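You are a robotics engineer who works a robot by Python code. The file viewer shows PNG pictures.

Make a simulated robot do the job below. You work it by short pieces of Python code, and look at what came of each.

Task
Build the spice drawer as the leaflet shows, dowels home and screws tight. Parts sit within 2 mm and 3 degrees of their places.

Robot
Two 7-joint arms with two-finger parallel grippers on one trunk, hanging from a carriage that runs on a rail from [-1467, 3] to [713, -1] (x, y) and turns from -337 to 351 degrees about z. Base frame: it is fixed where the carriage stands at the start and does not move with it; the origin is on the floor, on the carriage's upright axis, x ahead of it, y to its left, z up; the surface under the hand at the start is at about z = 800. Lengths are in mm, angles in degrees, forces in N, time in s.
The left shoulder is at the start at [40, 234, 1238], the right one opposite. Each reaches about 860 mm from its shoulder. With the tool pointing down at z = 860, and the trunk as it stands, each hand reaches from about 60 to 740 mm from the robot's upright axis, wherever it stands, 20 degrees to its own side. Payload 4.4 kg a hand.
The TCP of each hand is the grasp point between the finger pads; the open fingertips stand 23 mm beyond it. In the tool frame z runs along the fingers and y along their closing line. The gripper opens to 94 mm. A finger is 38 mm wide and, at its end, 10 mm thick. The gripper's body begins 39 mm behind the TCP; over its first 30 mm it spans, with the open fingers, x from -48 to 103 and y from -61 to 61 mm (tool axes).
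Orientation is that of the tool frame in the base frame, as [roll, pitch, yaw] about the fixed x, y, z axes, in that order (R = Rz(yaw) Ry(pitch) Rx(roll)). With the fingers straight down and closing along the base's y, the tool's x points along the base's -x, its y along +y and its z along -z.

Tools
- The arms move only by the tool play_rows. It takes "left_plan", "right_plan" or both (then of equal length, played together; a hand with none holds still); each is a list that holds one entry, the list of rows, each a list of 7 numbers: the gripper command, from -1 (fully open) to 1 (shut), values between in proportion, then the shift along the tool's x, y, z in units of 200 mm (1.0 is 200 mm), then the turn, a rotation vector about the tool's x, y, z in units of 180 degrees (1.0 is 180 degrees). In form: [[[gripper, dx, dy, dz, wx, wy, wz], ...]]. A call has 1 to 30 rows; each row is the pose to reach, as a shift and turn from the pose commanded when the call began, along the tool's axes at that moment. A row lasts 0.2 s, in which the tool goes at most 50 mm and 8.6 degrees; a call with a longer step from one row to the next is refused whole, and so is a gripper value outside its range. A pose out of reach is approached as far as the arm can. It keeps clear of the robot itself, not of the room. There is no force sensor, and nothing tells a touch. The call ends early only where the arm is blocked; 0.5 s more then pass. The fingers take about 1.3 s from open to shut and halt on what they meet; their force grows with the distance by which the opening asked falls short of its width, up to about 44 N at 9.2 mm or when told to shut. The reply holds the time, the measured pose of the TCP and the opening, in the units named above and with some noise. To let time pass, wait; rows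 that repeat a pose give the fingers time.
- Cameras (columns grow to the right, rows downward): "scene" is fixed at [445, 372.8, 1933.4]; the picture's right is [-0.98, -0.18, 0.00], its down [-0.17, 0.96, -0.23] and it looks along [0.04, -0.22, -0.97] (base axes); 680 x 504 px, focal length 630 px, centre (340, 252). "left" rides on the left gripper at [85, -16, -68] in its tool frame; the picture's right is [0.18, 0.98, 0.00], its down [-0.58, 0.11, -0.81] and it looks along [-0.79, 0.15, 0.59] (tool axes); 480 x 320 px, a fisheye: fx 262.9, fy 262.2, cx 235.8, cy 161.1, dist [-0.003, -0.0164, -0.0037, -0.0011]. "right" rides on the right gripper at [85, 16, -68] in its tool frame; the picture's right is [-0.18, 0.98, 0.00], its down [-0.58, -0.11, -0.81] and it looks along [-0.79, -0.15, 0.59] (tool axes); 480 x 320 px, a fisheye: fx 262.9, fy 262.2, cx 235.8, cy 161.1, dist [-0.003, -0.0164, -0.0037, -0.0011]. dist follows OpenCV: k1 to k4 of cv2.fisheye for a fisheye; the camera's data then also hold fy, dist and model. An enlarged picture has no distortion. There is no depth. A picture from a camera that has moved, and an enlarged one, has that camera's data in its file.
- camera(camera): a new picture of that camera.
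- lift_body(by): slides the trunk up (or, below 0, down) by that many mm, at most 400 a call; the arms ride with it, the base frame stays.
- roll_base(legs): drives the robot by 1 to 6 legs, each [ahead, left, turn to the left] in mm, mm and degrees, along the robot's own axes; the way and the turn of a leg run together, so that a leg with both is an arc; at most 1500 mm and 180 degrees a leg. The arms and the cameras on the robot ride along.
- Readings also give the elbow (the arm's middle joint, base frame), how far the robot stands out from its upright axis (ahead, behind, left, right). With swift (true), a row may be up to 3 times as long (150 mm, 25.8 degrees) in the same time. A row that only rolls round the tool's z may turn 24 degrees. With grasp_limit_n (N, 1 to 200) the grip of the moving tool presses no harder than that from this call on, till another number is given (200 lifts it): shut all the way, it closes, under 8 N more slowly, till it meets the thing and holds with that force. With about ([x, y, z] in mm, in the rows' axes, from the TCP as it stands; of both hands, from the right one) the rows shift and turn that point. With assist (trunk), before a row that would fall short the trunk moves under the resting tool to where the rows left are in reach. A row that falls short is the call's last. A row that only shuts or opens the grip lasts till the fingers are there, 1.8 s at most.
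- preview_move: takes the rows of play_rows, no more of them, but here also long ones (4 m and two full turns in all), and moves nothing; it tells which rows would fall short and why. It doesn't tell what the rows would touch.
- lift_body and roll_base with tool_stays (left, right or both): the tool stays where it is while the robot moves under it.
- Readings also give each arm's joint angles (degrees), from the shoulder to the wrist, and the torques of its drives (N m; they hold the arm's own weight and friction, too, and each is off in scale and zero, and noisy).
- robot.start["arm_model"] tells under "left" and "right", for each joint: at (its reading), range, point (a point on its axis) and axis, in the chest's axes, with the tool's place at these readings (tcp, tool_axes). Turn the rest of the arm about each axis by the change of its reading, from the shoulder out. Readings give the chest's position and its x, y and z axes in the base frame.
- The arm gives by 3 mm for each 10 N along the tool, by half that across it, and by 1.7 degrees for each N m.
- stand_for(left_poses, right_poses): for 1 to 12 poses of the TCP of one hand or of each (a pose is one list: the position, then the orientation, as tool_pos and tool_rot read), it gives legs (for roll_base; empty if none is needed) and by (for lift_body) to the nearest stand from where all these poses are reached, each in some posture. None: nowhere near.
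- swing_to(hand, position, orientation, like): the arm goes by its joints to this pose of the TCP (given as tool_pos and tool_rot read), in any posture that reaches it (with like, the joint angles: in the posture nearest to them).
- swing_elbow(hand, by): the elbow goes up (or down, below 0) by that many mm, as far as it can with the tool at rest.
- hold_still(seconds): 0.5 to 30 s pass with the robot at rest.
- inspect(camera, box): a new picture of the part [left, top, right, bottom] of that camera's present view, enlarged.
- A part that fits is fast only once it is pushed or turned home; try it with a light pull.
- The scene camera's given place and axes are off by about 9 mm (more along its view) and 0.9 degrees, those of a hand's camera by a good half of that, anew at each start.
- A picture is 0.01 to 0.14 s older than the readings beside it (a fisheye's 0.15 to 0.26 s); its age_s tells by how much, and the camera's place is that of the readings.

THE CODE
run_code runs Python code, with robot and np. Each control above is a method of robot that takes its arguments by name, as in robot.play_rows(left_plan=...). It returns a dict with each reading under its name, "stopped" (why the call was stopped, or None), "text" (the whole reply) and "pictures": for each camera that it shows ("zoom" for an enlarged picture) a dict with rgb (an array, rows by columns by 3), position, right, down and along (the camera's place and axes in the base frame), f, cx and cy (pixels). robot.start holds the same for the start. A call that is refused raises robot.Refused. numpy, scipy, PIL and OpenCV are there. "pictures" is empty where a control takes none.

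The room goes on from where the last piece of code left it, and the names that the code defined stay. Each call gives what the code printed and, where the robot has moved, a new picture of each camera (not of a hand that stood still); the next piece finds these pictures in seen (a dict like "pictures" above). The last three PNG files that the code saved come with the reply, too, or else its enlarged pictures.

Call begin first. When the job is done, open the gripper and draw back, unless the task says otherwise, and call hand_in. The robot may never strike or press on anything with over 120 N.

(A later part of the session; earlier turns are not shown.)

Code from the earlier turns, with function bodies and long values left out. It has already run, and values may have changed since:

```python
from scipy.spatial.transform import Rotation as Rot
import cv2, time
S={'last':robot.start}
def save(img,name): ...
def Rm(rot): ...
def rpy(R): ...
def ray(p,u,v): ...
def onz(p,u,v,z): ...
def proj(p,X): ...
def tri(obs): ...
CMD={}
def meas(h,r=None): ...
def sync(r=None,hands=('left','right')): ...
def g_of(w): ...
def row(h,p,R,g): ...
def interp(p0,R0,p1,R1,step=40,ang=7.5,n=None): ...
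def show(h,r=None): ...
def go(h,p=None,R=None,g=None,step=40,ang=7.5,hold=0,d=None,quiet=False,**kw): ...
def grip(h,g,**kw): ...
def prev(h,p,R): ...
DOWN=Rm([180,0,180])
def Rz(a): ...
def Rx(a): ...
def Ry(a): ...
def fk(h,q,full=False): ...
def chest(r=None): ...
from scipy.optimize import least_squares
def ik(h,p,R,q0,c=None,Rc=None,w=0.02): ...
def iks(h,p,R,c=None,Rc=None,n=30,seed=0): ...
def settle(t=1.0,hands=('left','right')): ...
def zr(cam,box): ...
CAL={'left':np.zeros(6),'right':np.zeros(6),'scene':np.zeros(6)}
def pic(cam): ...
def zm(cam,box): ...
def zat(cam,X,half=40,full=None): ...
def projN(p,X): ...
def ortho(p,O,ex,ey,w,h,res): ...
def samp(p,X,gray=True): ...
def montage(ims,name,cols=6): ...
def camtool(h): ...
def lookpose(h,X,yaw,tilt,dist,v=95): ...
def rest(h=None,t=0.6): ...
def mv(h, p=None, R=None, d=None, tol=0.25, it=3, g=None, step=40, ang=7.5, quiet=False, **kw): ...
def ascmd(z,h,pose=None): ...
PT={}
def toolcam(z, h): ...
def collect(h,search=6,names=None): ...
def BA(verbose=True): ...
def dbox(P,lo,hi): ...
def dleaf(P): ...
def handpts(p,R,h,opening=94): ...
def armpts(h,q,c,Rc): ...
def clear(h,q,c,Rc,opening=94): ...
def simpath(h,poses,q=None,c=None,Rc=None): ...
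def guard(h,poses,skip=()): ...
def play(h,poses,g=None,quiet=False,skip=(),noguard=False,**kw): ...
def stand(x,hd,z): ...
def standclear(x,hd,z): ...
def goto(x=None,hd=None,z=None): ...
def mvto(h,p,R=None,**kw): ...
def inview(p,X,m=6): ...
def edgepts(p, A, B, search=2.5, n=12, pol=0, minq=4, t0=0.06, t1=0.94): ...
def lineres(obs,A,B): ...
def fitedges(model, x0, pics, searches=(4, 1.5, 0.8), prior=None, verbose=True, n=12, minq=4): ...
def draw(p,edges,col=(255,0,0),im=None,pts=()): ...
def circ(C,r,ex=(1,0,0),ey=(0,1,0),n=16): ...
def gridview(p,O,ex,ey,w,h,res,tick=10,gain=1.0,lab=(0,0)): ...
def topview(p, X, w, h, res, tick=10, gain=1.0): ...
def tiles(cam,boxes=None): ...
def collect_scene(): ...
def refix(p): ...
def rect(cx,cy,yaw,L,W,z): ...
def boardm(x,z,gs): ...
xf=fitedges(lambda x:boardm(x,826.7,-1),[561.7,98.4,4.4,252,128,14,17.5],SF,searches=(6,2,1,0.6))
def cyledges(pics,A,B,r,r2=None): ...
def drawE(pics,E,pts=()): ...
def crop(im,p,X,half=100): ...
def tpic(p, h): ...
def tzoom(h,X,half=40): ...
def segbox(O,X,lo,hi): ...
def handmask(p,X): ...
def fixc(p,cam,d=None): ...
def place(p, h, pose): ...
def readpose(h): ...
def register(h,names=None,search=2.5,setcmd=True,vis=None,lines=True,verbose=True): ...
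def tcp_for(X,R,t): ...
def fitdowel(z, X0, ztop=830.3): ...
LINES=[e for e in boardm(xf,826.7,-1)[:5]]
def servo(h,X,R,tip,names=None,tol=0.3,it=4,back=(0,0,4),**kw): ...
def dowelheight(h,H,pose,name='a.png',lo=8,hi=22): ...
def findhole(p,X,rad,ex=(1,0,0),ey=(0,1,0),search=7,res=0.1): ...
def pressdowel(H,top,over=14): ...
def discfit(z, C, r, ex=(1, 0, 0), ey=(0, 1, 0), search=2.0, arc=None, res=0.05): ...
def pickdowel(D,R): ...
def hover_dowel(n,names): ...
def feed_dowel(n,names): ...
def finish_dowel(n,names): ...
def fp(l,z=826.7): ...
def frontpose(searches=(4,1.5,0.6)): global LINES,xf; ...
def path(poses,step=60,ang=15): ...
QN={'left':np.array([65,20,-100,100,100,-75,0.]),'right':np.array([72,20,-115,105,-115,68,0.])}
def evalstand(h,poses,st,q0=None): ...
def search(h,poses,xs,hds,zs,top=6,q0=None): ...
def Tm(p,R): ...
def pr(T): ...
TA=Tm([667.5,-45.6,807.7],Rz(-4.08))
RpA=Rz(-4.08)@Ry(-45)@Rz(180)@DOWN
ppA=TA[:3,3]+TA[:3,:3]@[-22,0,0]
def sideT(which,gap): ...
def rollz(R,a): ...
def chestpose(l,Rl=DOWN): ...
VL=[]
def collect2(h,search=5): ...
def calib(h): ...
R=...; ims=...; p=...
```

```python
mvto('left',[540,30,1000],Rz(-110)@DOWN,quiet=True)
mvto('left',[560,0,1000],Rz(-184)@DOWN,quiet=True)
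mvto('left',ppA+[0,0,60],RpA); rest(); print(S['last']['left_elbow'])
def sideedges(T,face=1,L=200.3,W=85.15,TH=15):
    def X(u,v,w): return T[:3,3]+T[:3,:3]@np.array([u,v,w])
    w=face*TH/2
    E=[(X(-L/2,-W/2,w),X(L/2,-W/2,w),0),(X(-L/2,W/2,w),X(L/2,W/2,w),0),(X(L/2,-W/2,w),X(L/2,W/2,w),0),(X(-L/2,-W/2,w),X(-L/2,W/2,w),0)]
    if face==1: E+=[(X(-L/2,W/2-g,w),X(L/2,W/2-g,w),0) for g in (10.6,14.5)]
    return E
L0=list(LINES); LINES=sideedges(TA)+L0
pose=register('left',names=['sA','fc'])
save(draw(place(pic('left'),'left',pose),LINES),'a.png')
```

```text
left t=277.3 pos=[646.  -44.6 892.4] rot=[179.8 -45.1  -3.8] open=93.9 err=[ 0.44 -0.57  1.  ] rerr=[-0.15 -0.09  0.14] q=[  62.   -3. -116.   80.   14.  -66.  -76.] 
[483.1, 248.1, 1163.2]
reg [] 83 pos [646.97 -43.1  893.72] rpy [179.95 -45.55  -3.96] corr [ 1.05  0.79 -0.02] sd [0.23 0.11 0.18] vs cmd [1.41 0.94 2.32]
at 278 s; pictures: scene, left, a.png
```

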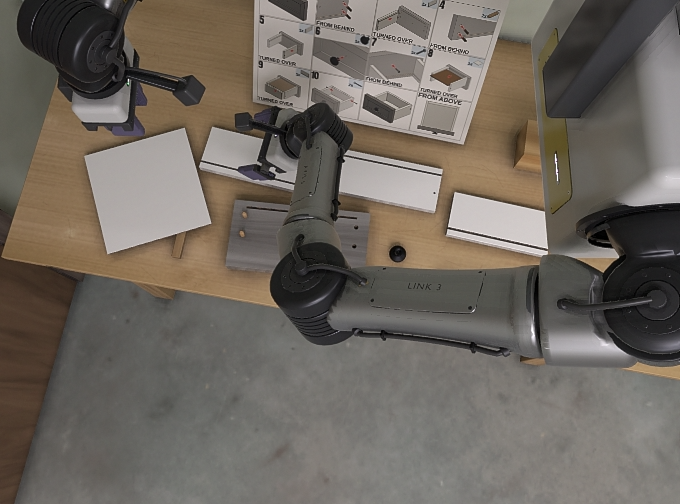

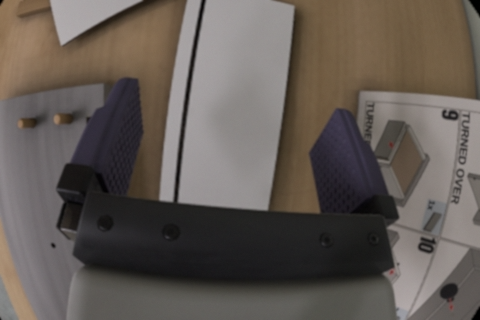

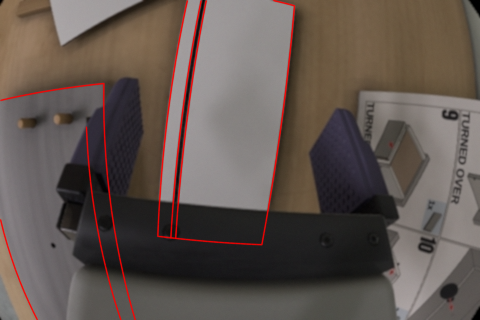

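```python
go('left',ppA+[0,0,20],RpA,step=20,quiet=True); rest(); register('left',names=[])
go('left',ppA,RpA,step=8,quiet=True); rest(); register('left',names=[])
grip('left',1.0); rest()
pose=register('left',names=[],setcmd=False)
def inhand(h,G0,face=1,prior=(1.5,1.5,1.5,2,2,2),searches=(4,1.5,0.7),edges=None,name='a.png',boxes=None):
    T=[place(t,h,(np.zeros(3),np.eye(3))) for t in tiles(h,boxes)]
    def Gx(x): return G0@Tm(x[:3],Rot.from_rotvec(np.radians(x[3:])).as_matrix())
    ef=edges or (lambda G:sideedges(G,face))
    x=fitedges(lambda x:ef(Gx(x)),np.zeros(6),T,searches=searches,prior=prior,minq=8,n=20)
    f=place(pic(h),h,(np.zeros(3),np.eye(3)))
    if name: save(draw(f,ef(Gx(x))),name)
    return Gx(x)
GA=np.linalg.inv(Tm(*pose))@TA
go('left',d=[0,0,40],step=10); rest()
GA=inhand('left',GA)
```

```text
reg [] 53 pos [644.21 -44.84 850.5 ] rpy [179.82 -44.72  -3.81] corr [ 0.46  0.64 -0.36] sd [0.13 0.08 0.13] vs cmd [-1.35 -0.81 -0.9 ]
reg [] 45 pos [646.62 -43.9  831.39] rpy [179.73 -44.73  -3.77] corr [ 0.65  0.54 -0.93] sd [0.14 0.07 0.12] vs cmd [ 1.06  0.14 -0.01]
left t=282.3 pos=[646.3 -43.6 830.3] rot=[-179.4  -45.1   -4.4] open=85.0 err=[-0.32  0.3  -1.09] rerr=[ 0.59 -0.41 -0.02] q=[  56.   -6. -118.   68.    9.  -59.  -75.] 
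reg [] 37 pos [646.29 -44.22 831.96] rpy [-179.15  -44.96   -4.49] corr [ 0.34 -0.48  0.93] sd [0.18 0.1  0.19] vs cmd [-0.32 -0.32  0.57]
left t=284.2 pos=[647.2 -44.3 870. ] rot=[-179.5  -44.9   -4.3] open=84.9 err=[ 0.58 -0.4  -1.39] rerr=[ 0.54 -0.21  0.01] q=[  60.   -4. -117.   76.   13.  -64.  -75.] 
fit [-0.81  0.02  0.3  -0.15  0.06  0.03] n [13, 5, 1, 0, 11, 12] med [0.01, 0.01, 0.01, None, 0.01, 0.03]
at 285 s; pictures: scene, left, a.png
```

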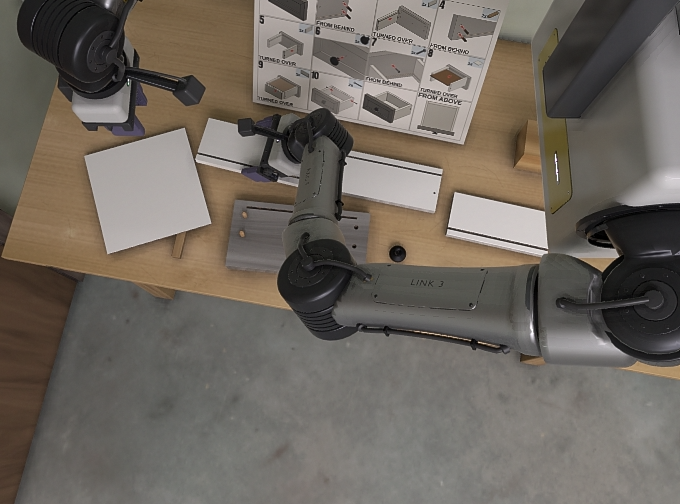

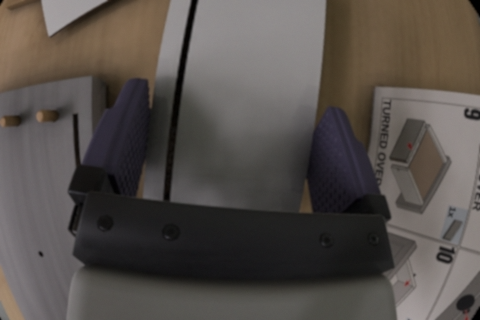

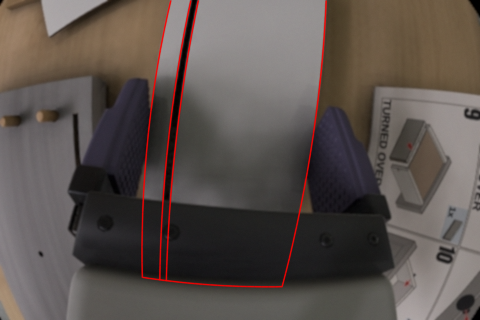

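```python
LINES=L0
PT.pop('sA')
mid=np.array([620,60,1020.])
tA=pr(sideT('A',24)@np.linalg.inv(GA))
go('left',ppA+[0,10,140],RpA,step=25,quiet=True)
go('left',mid,rollz(RpA,-60),step=25,ang=6,quiet=True)
go('left',mid,rollz(RpA,-120),step=25,ang=6,quiet=True)
go('left',mid,tA[1],step=25,ang=6); rest()
GA=inhand('left',GA)
mvto('left',tA[0]+[0,0,8],tA[1],step=15); rest()
print(S['last']['left_elbow'],S['last']['right_joint angles'])
for X,yaw,tilt,dist in [([660,85,850],-180,-15,230),([660,85,850],150,-15,230),([660,85,850],-150,-15,230),([660,85,850],120,-10,230)]:
    p,R=lookpose('right',X,yaw,tilt,dist,v=120); c,Rc=chest()
    print(yaw,p,[(round(m),np.round(q).tolist(),np.round(el).tolist()) for m,q,el in iks('right',p,R,n=12)[:3]])
```

```text
left t=294.1 pos=[ 619.2   59.7 1019.8] rot=[ 179.8   45.3 -176.8] open=84.9 err=[-0.8 -0.3 -0.2] rerr=[ 0.32 -0.31 -0.23] q=[ 22.   7. -54. 111. -11. -88.  48.] 
fit [-0.06  0.   -0.01 -0.03 -0.    0.02] n [13, 5, 1, 0, 11, 12] med [0.01, 0.01, 0.0, None, 0.02, 0.02]
left t=295.9 pos=[636.   83.  979.6] rot=[-179.7   45.2 -176.5] open=84.9 err=[-0.4  -0.52  0.44] rerr=[-0.04 -0.23 -0.29] q=[ 22.  10. -53. 106. -10. -80.  49.] 
[301.8, 302.9, 1009.0] [101.8, 13.0, -103.4, 73.3, -76.0, 83.4, -121.7]
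-180 [756.28  71.27 922.96] [(15, [52.0, -8.0, -32.0, 34.0, 29.0, -96.0, -145.0], [528.0, -102.0, 1144.0])]
150 [736.52  24.97 922.96] [(16, [42.0, 3.0, -34.0, 59.0, 38.0, -99.0, -112.0], [504.0, -182.0, 1087.0])]
-150 [750.25 121.25 922.96] []
120 [692.89   0.58 931.07] [(19, [35.0, 15.0, -43.0, 82.0, 43.0, -96.0, -70.0], [480.0, -257.0, 1064.0])]
at 296 s; pictures: scene, left, a.png
```

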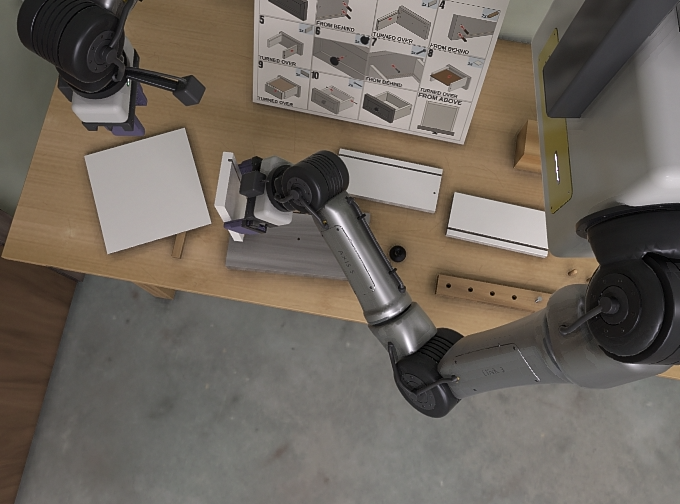

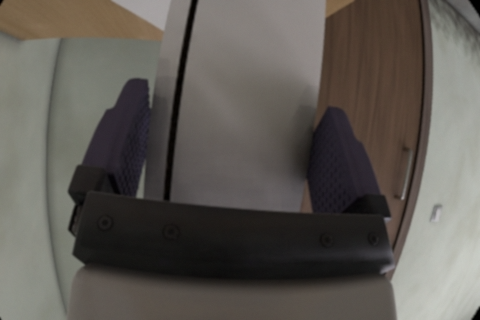

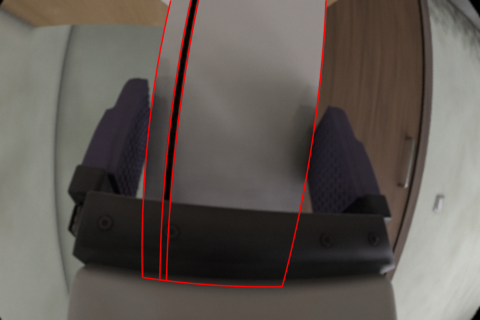

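```python
grip('right',-1,quiet=True)
mvto('right',[790,60,1220],Rz(-90)@DOWN,quiet=True)
mvto('right',[800,30,1150],Rz(-195)@DOWN,quiet=True)
mvto('right',[795,20,1010],Rz(-197)@DOWN); rest(); print(S['last']['right_elbow'])
frontpose()
pose=register('right',names=[])
TS=Tm(*readpose('left'))@GA
z=place(zat('right',fp([102.6,-15],850),half=45),'right',pose)
def boxedges(T,dims,cam):
    # visible edges of a box
    h=np.array(dims)/2; c=np.linalg.inv(T)@np.r_[cam,1]; E=[]
    for ax in range(3):
        o=[a for a in range(3) if a!=ax]
        for s0 in(-1,1):
            for s1 in(-1,1):
                if s0*c[o[0]]>h[o[0]] or s1*c[o[1]]>h[o[1]]:
                    a=np.zeros(3);a[o[0]]=s0*h[o[0]];a[o[1]]=s1*h[o[1]];b=a.copy();a[ax]=-h[ax];b[ax]=h[ax]
                    E.append((T[:3,3]+T[:3,:3]@a,T[:3,3]+T[:3,:3]@b,0))
    return E
SD=(200.2,85.1,15.0)
zs=zat('scene',TS[:3,3],half=60)
montage([draw(z,boxedges(TS,SD,z['position'])),draw(zs,boxedges(TS,SD,zs['position']))],'a.png')
```

```text
right t=305.5 pos=[ 797.6   18.1 1010.5] rot=[-179.9    0.   -16.7] open=93.9 err=[ 2.6 -1.9  0.5] rerr=[ 0.1  -0.03  0.3 ] q=[  89.   10. -125.   61.  -72.   60.   72.] 
[609.8, -200.1, 1329.7]
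fit [556.34  97.6    4.32] n [1, 7, 14, 5, 4] med [0.01, 0.03, 0.02, 0.02, 0.02]
reg [] 71 pos [ 797.48   18.78 1009.8 ] rpy [-179.92    0.11  -16.78] corr [-0.25  0.76 -0.41] sd [0.18 0.28 0.42] vs cmd [ 2.48 -1.22 -0.2 ]
at 306 s; pictures: scene, right, a.png
```

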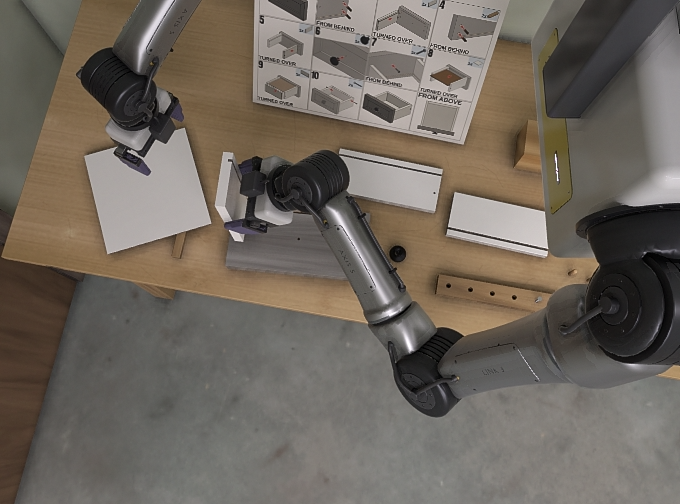

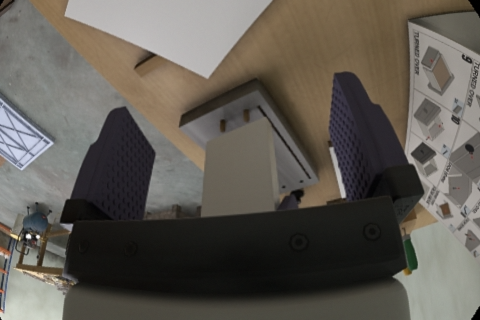

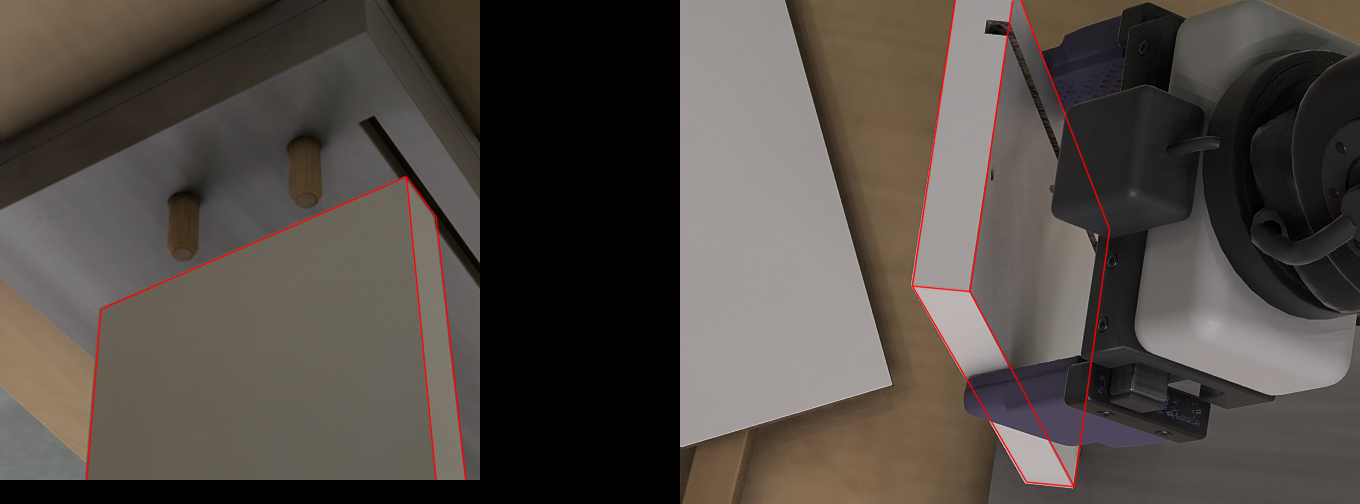

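```python
def fitbox(T0,dims,pics,searches=(2.5,1,0.6),prior=(1,1,1,.3,.3,.3),verbose=False,sel=None,n=14):
    def Tx(x):
        T=T0.copy(); T[:3,3]+=x[:3]; T[:3,:3]=Rot.from_rotvec(np.radians(x[3:])).as_matrix()@T0[:3,:3]; return T
    def model(x):
        T=Tx(x); E=[]
        for i,p in enumerate(pics):
            E0=boxedges(T0,dims,p['position']); D=T@np.linalg.inv(T0)
            E+=[(D[:3,:3]@a+D[:3,3],D[:3,:3]@b+D[:3,3],0,[i]) for a,b,_ in E0]
        return E
    return Tx(fitedges(model,np.zeros(6),pics,searches=searches,prior=prior,verbose=verbose,minq=10,n=n))
def seeside(which,G,h='left',obs='right',regpose=None,name='a.png',verbose=False):
    s=1 if which=='A' else -1
    pose=regpose or register(obs,names=[],verbose=False)
    T0=Tm(*readpose(h))@G
    f=place(pic(obs),obs,pose); z=place(zat(obs,fp([s*102.6,-15],850),half=48,full=f),obs,pose)
    zs=zat('scene',T0[:3,3]+[0,0,20],half=75)
    T=fitbox(T0,SD,[z,zs],verbose=verbose)
    goal=sideT(which,0); e=[]
    for v in (12.5,-23.5):
        v=v*s; a=T[:3,3]+T[:3,:3]@[100.1,v,0]; b=goal[:3,3]+goal[:3,:3]@[100,v,0]; e.append(Rz(-xf[2])@(a-b))
    print('holes vs places',e[0],e[1],'tilt',np.degrees(Rot.from_matrix(T[:3,:3]@goal[:3,:3].T).as_rotvec()),'vs readings',T[:3,3]-T0[:3,3])
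    if name: montage([draw(z,boxedges(T,SD,z['position'])),draw(zs,boxedges(T,SD,zs['position']))],name)
    return T,np.array(e)
def movepart(h,T,Tgoal,back=None,step=8,**kw):
    D=Tgoal@np.linalg.inv(T); p,R=pr(D@Tm(*CMD[h]))
    if back is not None: play(h,[(p+np.array(back),R),(p,R)],quiet=True,**kw)
    else: go(h,p,R,step=step,quiet=True,**kw)
    rest(t=0.6)
T,e=seeside('A',GA,verbose=True)
movepart('left',T,sideT('A',20.5))
for k in range(4):
    T,e=seeside('A',GA)
    if np.abs(e[:,:2]).max()<0.4: break
    movepart('left',T,sideT('A',20.5),back=(0,0,3))
```

```text
fit [ 0.17  0.07 -0.4   0.22  0.06 -0.37] n [3, 5, 5, 0, 0, 13, 0, 0, 14, 11, 9, 7, 14, 14, 5, 14, 14, 14] med [0.02, 0.01, 0.02, None, None, 0.02, None, None, 0.03, 0.07, 0.04, 0.02, 0.04, 0.05, 0.31, 0.04, 0.06, 0.06]
holes vs places [-0.92  1.19 31.28] [-0.9   1.19 31.34] tilt [ 0.11 -0.09 -0.04] vs readings [ 0.17  0.07 -0.4 ]
holes vs places [ 0.61 -0.99 20.46] [ 0.65 -0.99 20.52] tilt [ 0.1  -0.06 -0.07] vs readings [-0.63 -0.64 -0.94]
holes vs places [ 0.47  0.19 20.28] [ 0.51  0.19 20.35] tilt [ 0.11 -0.07 -0.06] vs readings [ 0.22  0.17 -0.28]
holes vs places [-1.69 -0.38 19.88] [-1.63 -0.38 19.72] tilt [-0.29  0.33 -0.1 ] vs readings [ 0.67 -0.38 -1.4 ]
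holes vs places [ 1.26 -0.06 20.85] [ 1.31 -0.06 20.72] tilt [-0.2  -0.12 -0.07] vs readings [-0.07 -0.02 -1.07]
at 313 s; pictures: scene, left, a.png
```

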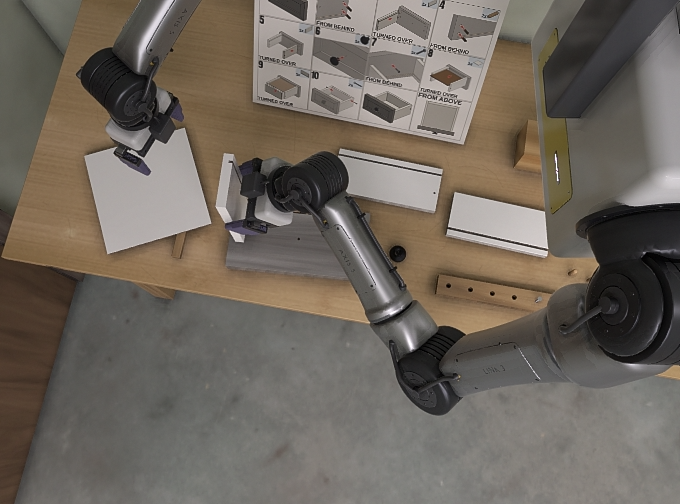

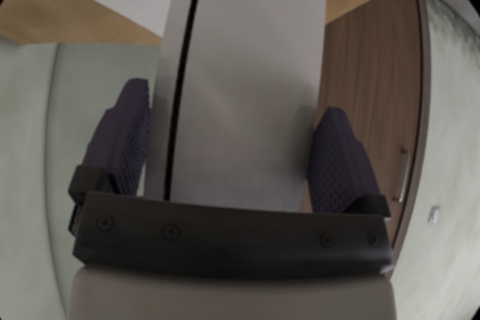

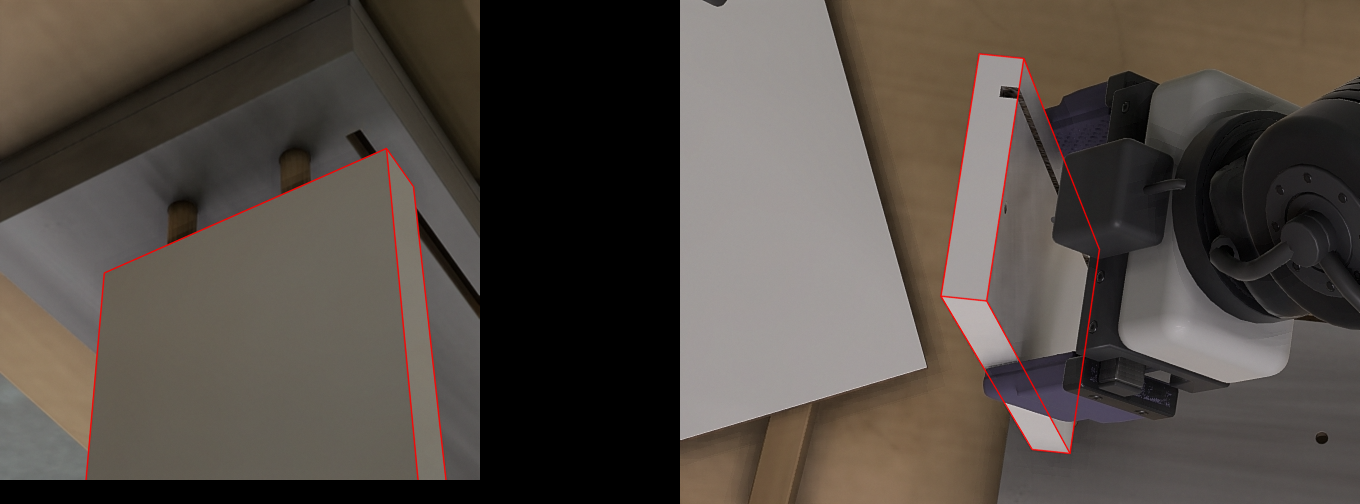

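```python
T,e=seeside('A',GA)
for k in range(4):
    if np.abs(e[:,:2]).max()<0.5: break
    go('left',d=-Rz(xf[2])@np.r_[e[:,:2].mean(0)*0.8,e[:,2].mean()-19.5],quiet=True); rest(t=0.6); T,e=seeside('A',GA)
z0=CMD['left'][0][2]-e[:,2].mean()
for gap in (16.5,13):
    go('left',d=np.r_[-(Rz(xf[2])@np.r_[e[:,:2].mean(0)*0.5,0])[:2],z0+gap-CMD['left'][0][2]],step=2,quiet=True); rest(t=0.6); print('cmd gap',gap,S['last']['left_joint torques']); T,e=seeside('A',GA)
```

```text
holes vs places [-0.14 -0.35 20.31] [-0.1  -0.35 20.49] tilt [ 0.28  0.04 -0.07] vs readings [ 0.47  0.6  -0.51]
cmd gap 16.5 [13.74, -4.88, 3.97, 6.67, -0.49, 0.71, -0.08]
holes vs places [-0.31  0.64 16.63] [-0.27  0.64 16.81] tilt [ 0.28  0.04 -0.06] vs readings [ 0.27 -0.63 -0.81]
cmd gap 13 [11.32, -3.83, 2.8, 4.9, 0.07, 0.37, -0.06]
holes vs places [ 0.01 -0.04 14.93] [ 0.04 -0.04 15.04] tilt [ 0.19 -0.27 -0.04] vs readings [ 0.09 -0.25 -1.32]
at 316 s; pictures: scene, left, a.png
```

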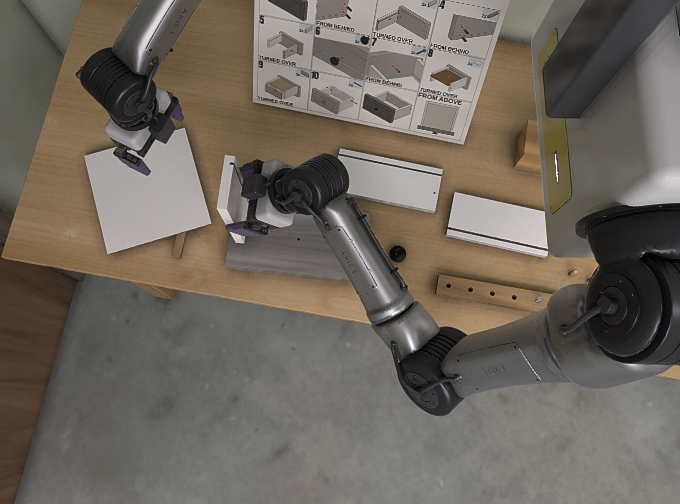

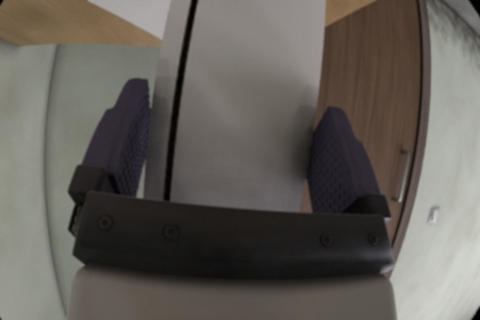

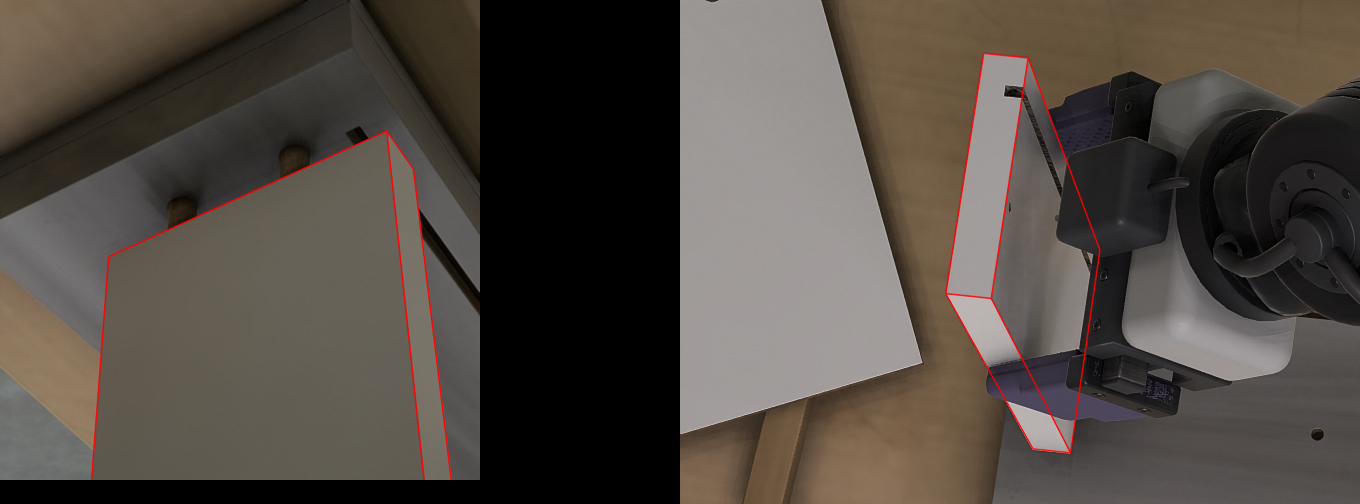

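```python
for gap in (9,5,1):
    go('left',d=[0,0,z0+gap-CMD['left'][0][2]],step=2,quiet=True); rest(t=0.6); print('cmd gap',gap,'lag',meas('left')[0]-CMD['left'][0],S['last']['left_joint torques']); T,e=seeside('A',GA)
    GA=np.linalg.inv(Tm(*readpose('left')))@T
```

```text
cmd gap 9 lag [-0.43 -0.48  4.35] [9.28, -2.91, 2.06, 2.82, 0.36, 0.22, -0.03]
holes vs places [-0.25  0.1  13.27] [-0.2   0.1  13.42] tilt [ 0.25 -0.07 -0.07] vs readings [ 0.2   0.22 -1.06]
cmd gap 5 lag [ 0.07 -0.18  8.05] [6.83, -2.01, 1.09, 1.14, 0.98, -0.01, -0.03]
holes vs places [-0.05  0.05 12.49] [-0.01  0.04 12.65] tilt [ 0.28 -0.17 -0.06] vs readings [-0.21 -0.11 -0.56]
cmd gap 1 lag [-0.73  0.12  9.75] [4.9, -0.8, 0.72, -0.83, 1.44, -0.36, -0.09]
holes vs places [-0.29  0.14 11.07] [-0.25  0.14 11.23] tilt [ 0.25  0.12 -0.07] vs readings [ 0.05 -0.43  0.83]
at 319 s; pictures: scene, left, a.png
```

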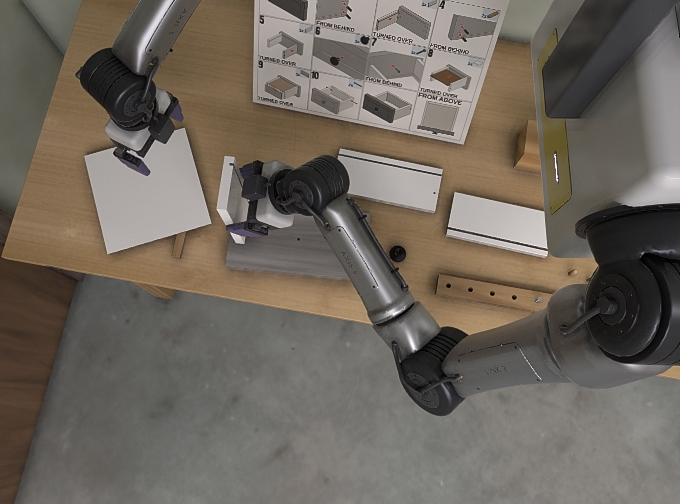

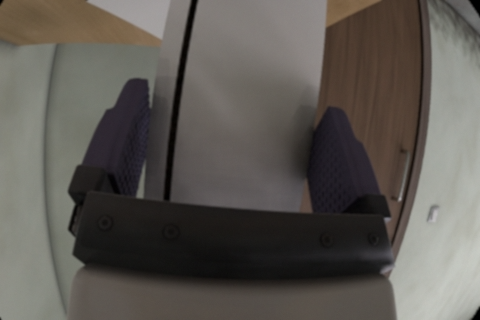

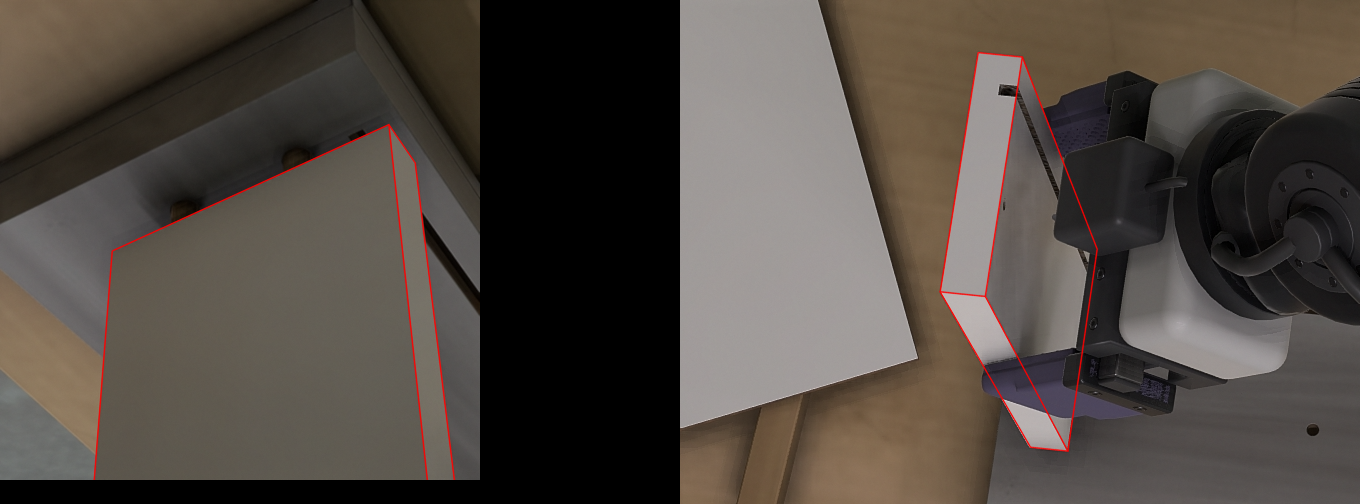

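```python
def wrench(h,tau0,tau=None,q=None):
    q=S['last'][h+'_joint angles'] if q is None else q; tau=S['last'][h+'_joint torques'] if tau is None else tau
    p,R,pts,axs=fk(h,q,True); c,Rc=chest(); J=np.r_[np.cross(axs,(p-pts)/1000).T,axs.T]
    sg=np.array([.25,.25,.15,.15,.04,.04,.03]); A=J.T/sg[:,None]; b=(np.array(tau)-np.array(tau0))/sg
    A=np.r_[A,np.diag([1/100]*3+[1/2.]*3)]; b=np.r_[b,np.zeros(6)]
    w=np.linalg.lstsq(A,b,rcond=None)[0]; return Rc@w[:3],Rc@w[3:],(J.T@w-(np.array(tau)-np.array(tau0)))
print(wrench('left',[13.74,-4.88,3.97,6.67,-0.49,0.71,-0.08]))
print(wrench('right',[17.73,1.16,5.05,0.54,-0.25,-0.02,-0.06],[11.01,0.91,0.67,-3.65,-1.06,-0.61,-0.06],[74,31,-124,93,-110,50,-81]))
print(wrench('right',[17.73,1.16,5.05,0.54,-0.25,-0.02,-0.06],[12.29,0.13,2.09,-1.94,-0.62,-0.4,-0.01],[74,31,-124,93,-110,50,-81]))
```

```text
(array([  1.18,  -0.36, -20.94]), array([-0.26, -0.11, -0.29]), array([ 0.,  0., -0., -0., -0., -0.,  0.]))
(array([  8.05,   3.19, -26.64]), array([-0.05,  0.22,  0.  ]), array([-0.31,  0.18,  0.18,  0.  , -0.01,  0.01, -0.  ]))
(array([  5.04,   4.15, -19.4 ]), array([-0.35,  0.27, -0.05]), array([-0.09,  0.05,  0.05,  0.  , -0.  ,  0.  , -0.  ]))
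at 319 s; pictures: none, as the robot has not moved
```

```python
tau0=[14.0,-4.9,4.0,6.7,-0.49,0.71,-0.08]
S['tol']=40
for gap in (-4,-9,-14,-19):
    go('left',d=[0,0,z0+gap-CMD['left'][0][2]],step=2,quiet=True); rest(t=0.6); print('cmd gap',gap,'lag',meas('left')[0]-CMD['left'][0],'F',wrench('left',tau0)[0]); T,e=seeside('A',GA)
    G2=np.linalg.inv(Tm(*readpose('left')))@T; slip=np.linalg.norm(G2[:3,3]-GA[:3,3]); GA=G2
    if e[:,2].max()<0.6 or slip>2.5: break
```

```text
cmd gap -4 lag [-0.23 -1.08 13.35] F [  0.86  -1.87 -27.42]
holes vs places [ 0.03 -0.19 10.1 ] [ 0.06 -0.19 10.22] tilt [ 0.18  0.15 -0.05] vs readings [-0.29  0.98  0.06]
cmd gap -9 lag [ 0.67 -0.08 15.45] F [  2.73  -1.71 -33.84]
holes vs places [-0.44  0.03  8.08] [-0.38  0.03  8.2 ] tilt [ 0.16  0.37 -0.09] vs readings [-0.85 -0.97  0.14]
cmd gap -14 lag [-0.03 -0.08 20.05] F [  2.36  -1.03 -39.87]
holes vs places [ 0.78 -0.58  8.42] [ 0.78 -0.58  8.35] tilt [-0.12 -0.07 -0.01] vs readings [0.46 0.12 0.79]
cmd gap -19 lag [ 1.27 -0.68 20.45] F [  4.4   -2.91 -44.33]
holes vs places [ 0.38 -0.4   5.81] [ 0.42 -0.4   5.82] tilt [-0.    0.16 -0.07] vs readings [-1.3   0.31  0.81]
at 325 s; pictures: scene, left, a.png
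```

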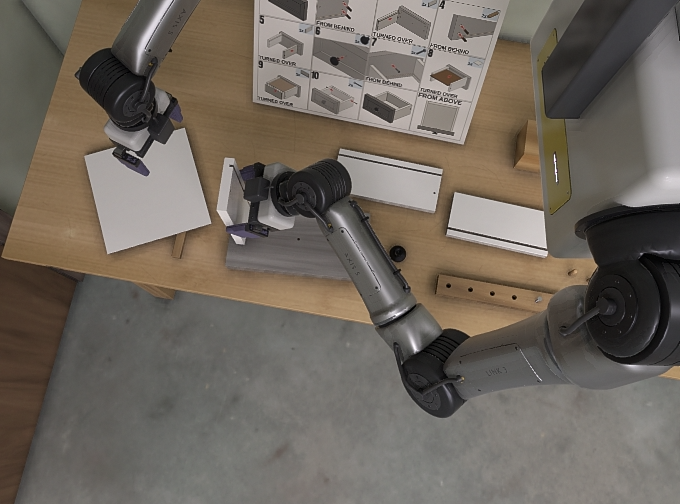

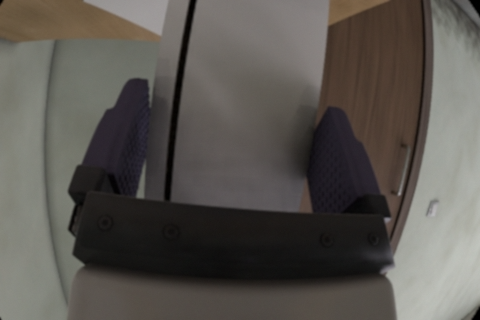

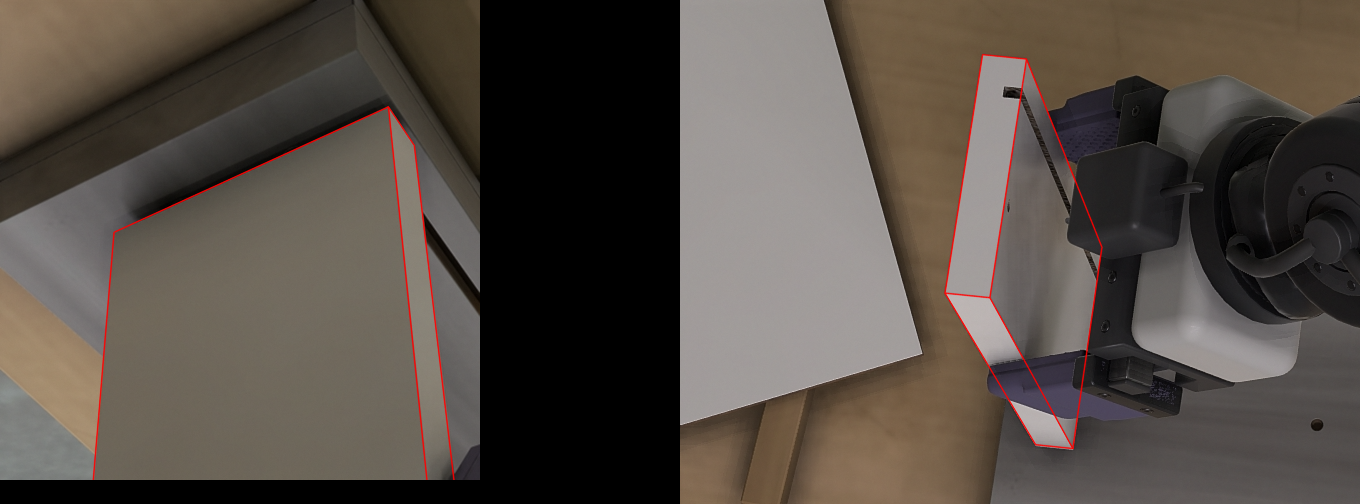

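```python
lag=meas('left')[0]-CMD['left'][0]
go('left',d=lag*[0,0,1],step=4,quiet=True); rest(); print(wrench('left',tau0)[0])
grip('left',-1); go('left',d=[-45,0,25],step=10,quiet=True)
RP=Rz(xf[2])@DOWN
mvto('left',[570,80,1090],RP); grip('left',1.0,quiet=True)
def seeside2(which,T0,obs='right',name='a.png'):
    s=1 if which=='A' else -1
    pose=register(obs,names=[],verbose=False)
    f=place(pic(obs),obs,pose); z=place(zat(obs,fp([s*102.6,-15],840),half=48,full=f),obs,pose)
    zs=zat('scene',T0[:3,3],half=75)
    T=fitbox(T0,SD,[z,zs],searches=(4,2,1,0.6),prior=(.3,.3,4,.3,.3,.1)); goal=sideT(which,0)
    e=np.array([Rz(-xf[2])@(T[:3,3]+T[:3,:3]@[100.1,v*s,0]-goal[:3,3]-goal[:3,:3]@[100,v*s,0]) for v in (12.5,-23.5)])
    print('holes vs places',e[0],e[1],'tilt',np.degrees(Rot.from_matrix(T[:3,:3]@goal[:3,:3].T).as_rotvec()))
    if name: montage([z['rgb'],draw(zs,boxedges(T,SD,zs['position']))],name)
    return T,e
rest(); frontpose(); T,e=seeside2('A',sideT('A',5.8))
top=fp([102.65,-14.8],1026.9+e[:,2].mean())
mvto('left',top+[0,0,23+25],RP,quiet=True); mvto('left',top+[0,0,23+5],RP); rest()
tau0=S['last']['left_joint torques']; sync(hands=('left',))
def press_side(h,which,T,zc,overs,top):
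    for ov in overs:
        go(h,[top[0],top[1],zc+23-ov],RP,step=3,quiet=True); rest(t=0.6); F=wrench(h,tau0)[0]
        print('over',ov,'tip gap',meas(h)[0][2]-23-1026.9,'lag',meas(h)[0]-CMD[h][0],'F',F)
        if -F[2]>85: break
press_side('left','A',T,1026.9,(5,15,25),top)
T,e=seeside2('A',sideT('A',meas('left')[0][2]-23-1026.9))
```

```text
[-2.92  0.64 -4.54]
left t=328.1 pos=[636.   82.7 948.3] rot=[-179.9   45.1 -176.1] open=94.1 err=[-0.83 -0.28 -1.2 ] rerr=[-0.07 -0.13 -0.08] q=[ 20.  10. -53. 102. -12. -76.  50.] 
left t=331.7 pos=[ 565.6   80.7 1092.2] rot=[-179.9   -0.2 -175.8] open=94.1 err=[-4.4  0.7  2.2] rerr=[-0.11  0.19 -0.12] q=[  51.   14.  -62.  111.   57. -116.   74.] 
fit [556.2   97.89   4.22] n [8, 7, 8, 12, 7] med [0.02, 0.04, 0.01, 0.01, 0.01]
holes vs places [ 0.15 -0.18  5.49] [ 0.17 -0.18  5.56] tilt [ 0.11 -0.01 -0.03]
left t=335.7 pos=[ 661.9   89.8 1058.2] rot=[ 179.9    0.3 -175.8] open=0.0 err=[ 2.24 -0.89 -2.23] rerr=[ 0.12 -0.29 -0.12] q=[  61.   14.  -72.   90.   62. -100.   63.] 
over 5 tip gap 6.0 lag [ 0.64 -0.29 11.  ] F [  2.38  -0.53 -19.83]
over 15 tip gap 5.7999999999999545 lag [ 2.24 -1.79 20.8 ] F [  7.7   -3.31 -40.83]
over 25 tip gap 4.0 lag [ 3.94 -0.59 29.  ] F [  7.73  -2.38 -57.56]
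holes vs places [ 0.46 -0.44  4.04] [ 0.44 -0.44  4.27] tilt [0.29 0.96 0.04]
at 341 s; pictures: scene, left, a.png
```

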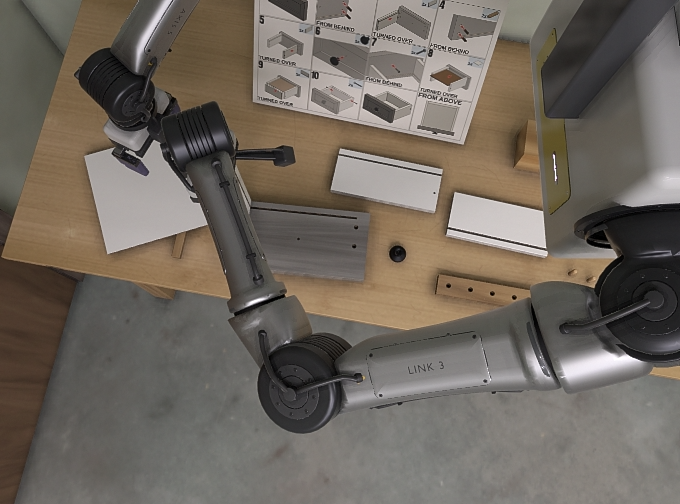

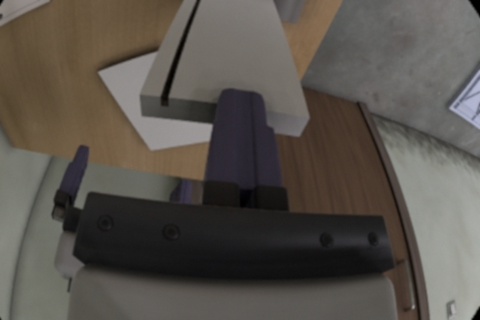

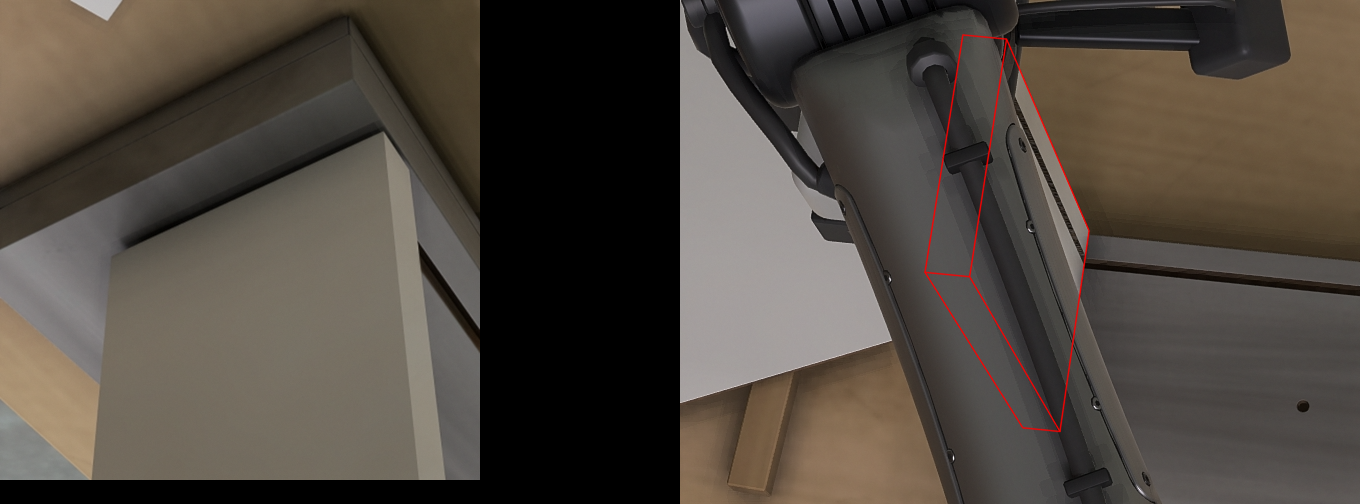

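```python
S['tol']=55
top2=top+[-3.5,1,0]
press_side('left','A',T,1026.9,(26,32,37),top2)
T,e=seeside2('A',sideT('A',max(0,meas('left')[0][2]-23-1026.9)))
```

```text
over 26 tip gap 3.3999999999998636 lag [ 5.14 -2.29 29.4 ] F [  5.18  -1.39 -58.3 ]
TEXT: ['stopped in row 2 (left hand): the arm was blocked; the commanded pose is now the measured one']
STOP stopped in row 2 (left hand): the arm was blocked; the commanded pose is now the measured one
left t=343.3 pos=[ 658.    87.9 1052.8] rot=[-179.9    0.6 -175.7] open=0.0 err=[ 1.84 -3.79 34.9 ] rerr=[-0.05 -0.61 -0.02] q=[ 61.  14. -72.  90.  61. -99.  64.] STOPPED stopped in row 2 (left hand): the arm was blocked; the commanded pose is now the measured one
Traceback (most recent call last):
  File "code62", line 23, in press_side
    go(h,[top[0],top[1],zc+23-ov],RP,step=3,quiet=True); rest(t=0.6); F=wrench(h,tau0)[0]
    ~~^^^^^^^^^^^^^^^^^^^^^^^^^^^^^^^^^^^^^^^^^^^^^^^^^
  File "code4", line 38, in go
    return play(h,ps,g,quiet=quiet,**kw)
  File "code23", line 40, in play
    return _play(h,poses,g,quiet,**kw)
  File "code14", line 11, in play
    print('STOP',r['stopped']); CMD[h]=(np.array(ch[-1][0],float),ch[-1][1]); show(h); sync(hands=(h,)); raise RuntimeError('stopped')
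                                                                                                         ^^^^^^^^^^^^^^^^^^^^^^^^^^^^^
RuntimeError: stopped
at 343 s; pictures: scene, left
```

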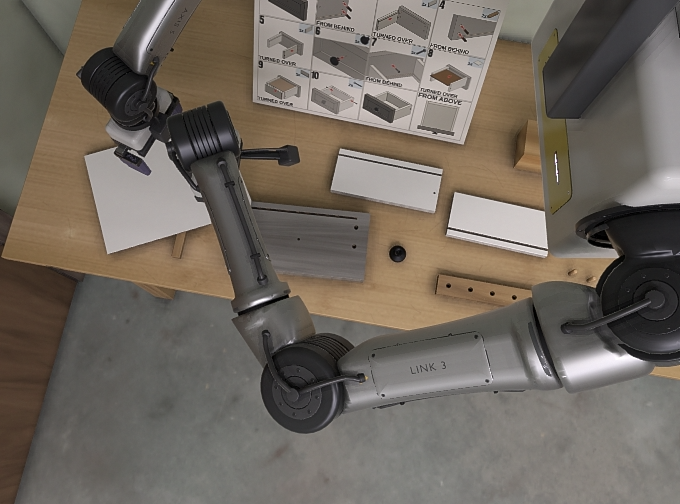

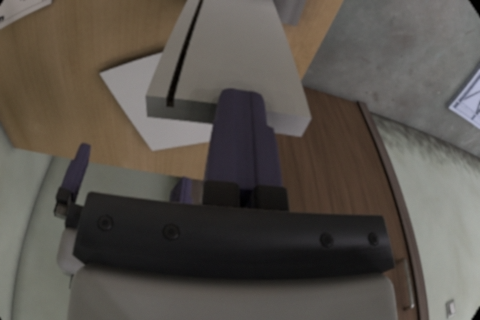

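```python
mvto('left',CMD['left'][0]+[0,0,30],RP,step=8); rest()
def Jac(h,q):
    p,R,pts,axs=fk(h,q,True); return np.r_[np.cross(axs,(p-pts)/1000).T,axs.T]
DATA=[('right',[74,31,-124,93,-110,50,-81],30,[8.05,3.19,-26.64],[-0.54,0.87,13.1]),('left',[20,10,-53,102,-12,-76,50],10,[2.36,-1.03,-39.87],[0,0,20]),('left',[61,14,-72,90,62,-100,63],10,[7.73,-2.38,-57.56],[3.94,-0.59,29])]
def comp(h,q,k): J=Jac(h,q)[:3]; return J@np.diag(1/np.array([k[0],k[1],k[2],k[3],k[4],k[4],k[4]]))@J.T*1000
so=least_squares(lambda lk:np.r_[np.concatenate([-Rz(hd)@comp(h,q,np.exp(lk))@Rz(-hd)@np.array(F)-d for h,q,hd,F,d in DATA]),(lk-np.log([600,600,400,400,150]))*1.0],np.log([600,600,400,400,150.]))
KJ=np.exp(so.x); print(KJ,so.fun)
for st in [(160,10,1350),(300,10,1400),(380,10,1450),(450,10,1450),(450,30,1450),(380,10,1550),(450,20,1550),(520,20,1550)]:
    c,Rc=stand(*st); q,e=ik('left',top+[0,0,23],RP,S['last']['left_joint angles'],c,Rc); C=Rc@comp('left',q,KJ)@Rc.T
    q2,e2=ik('right',top+[0,0,23],RP,QN['right'],c,Rc); C2=Rc@comp('right',q2,KJ)@Rc.T
    print(st,np.round(q),round(e,1),'mm/N',C[:,2],'| right',np.round(q2),round(e2,1),C2[:,2],round(min(v[0] for v in clear('right',q2,c,Rc).values())))
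T,e=seeside2('A',sideT('A',3))
```

```text
left t=345.0 pos=[ 658.2   87.6 1082.2] rot=[-179.8    0.  -175.7] open=0.0 err=[ 0.2 -0.3 -0.6] rerr=[-0.2  -0.02 -0.02] q=[  63.   14.  -71.   92.   63. -102.   65.] 
[1867.74 6886.64  350.27  411.7  1108.72] [-2.32  6.32 -7.12  6.49 -0.21  0.87  3.72 -4.08 -4.59  1.14  2.44 -0.13  0.03  2.  ]
(160, 10, 1350) [ 61.  14. -72.  91.  62. -99.  64.] 0.0 mm/N [ 0.16 -0.07  0.45] | right [  89.   12. -110.   90.  -91.   69.  -97.] 0.0 [0.1  0.29 0.44] 118
(300, 10, 1400) [  50.   22.  -78.  115.   55. -101.   80.] 0.1 mm/N [ 0.16 -0.07  0.36] | right [  86.    8. -117.  109. -103.   65.  -70.] 0.0 [0.02 0.29 0.34] 118
(380, 10, 1450) [ 42.  26. -85. 123.  45. -98.  86.] 0.0 mm/N [ 0.14 -0.09  0.31] | right [  80.    2. -123.  113. -114.   64.  -55.] 0.0 [-0.05  0.27  0.29] 118
(450, 10, 1450) [  38.   27.  -90.  132.   39. -102.   93.] 0.0 mm/N [ 0.09 -0.09  0.27] | right [  77.   -3. -124.  119. -119.   69.  -43.] 0.1 [-0.09  0.22  0.27] 118
(450, 30, 1450) [  43.   14.  -94.  122.   43. -101.   79.] 0.2 mm/N [ 0.13 -0.06  0.3 ] | right [  76.   10. -126.  128. -126.   71.  -25.] 0.0 [-0.13  0.16  0.25] 159
(380, 10, 1550) [ 36.  25. -89. 109.  37. -86.  80.] 0.0 mm/N [ 0.18 -0.15  0.32] | right [  71.   -1. -130.  100. -121.   57.  -58.] 0.0 [-0.05  0.29  0.26] 118
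(450, 20, 1550) [ 34.  21. -95. 113.  32. -89.  79.] 0.2 mm/N [ 0.16 -0.13  0.3 ] | right [  67.    2. -132.  110. -130.   62.  -37.] 0.0 [-0.13  0.23  0.25] 136
(520, 20, 1550) [  30.   25. -100.  120.   25.  -91.   85.] 0.1 mm/N [ 0.11 -0.14  0.28] | right [  63.   -5. -134.  111. -134.   68.  -28.] 0.0 [-0.16  0.19  0.26] 136
holes vs places [ 0.35 -0.38  3.12] [ 0.26 -0.38  3.02] tilt [-0.16 -0.12  0.15]
at 346 s; pictures: scene, left, a.png
```

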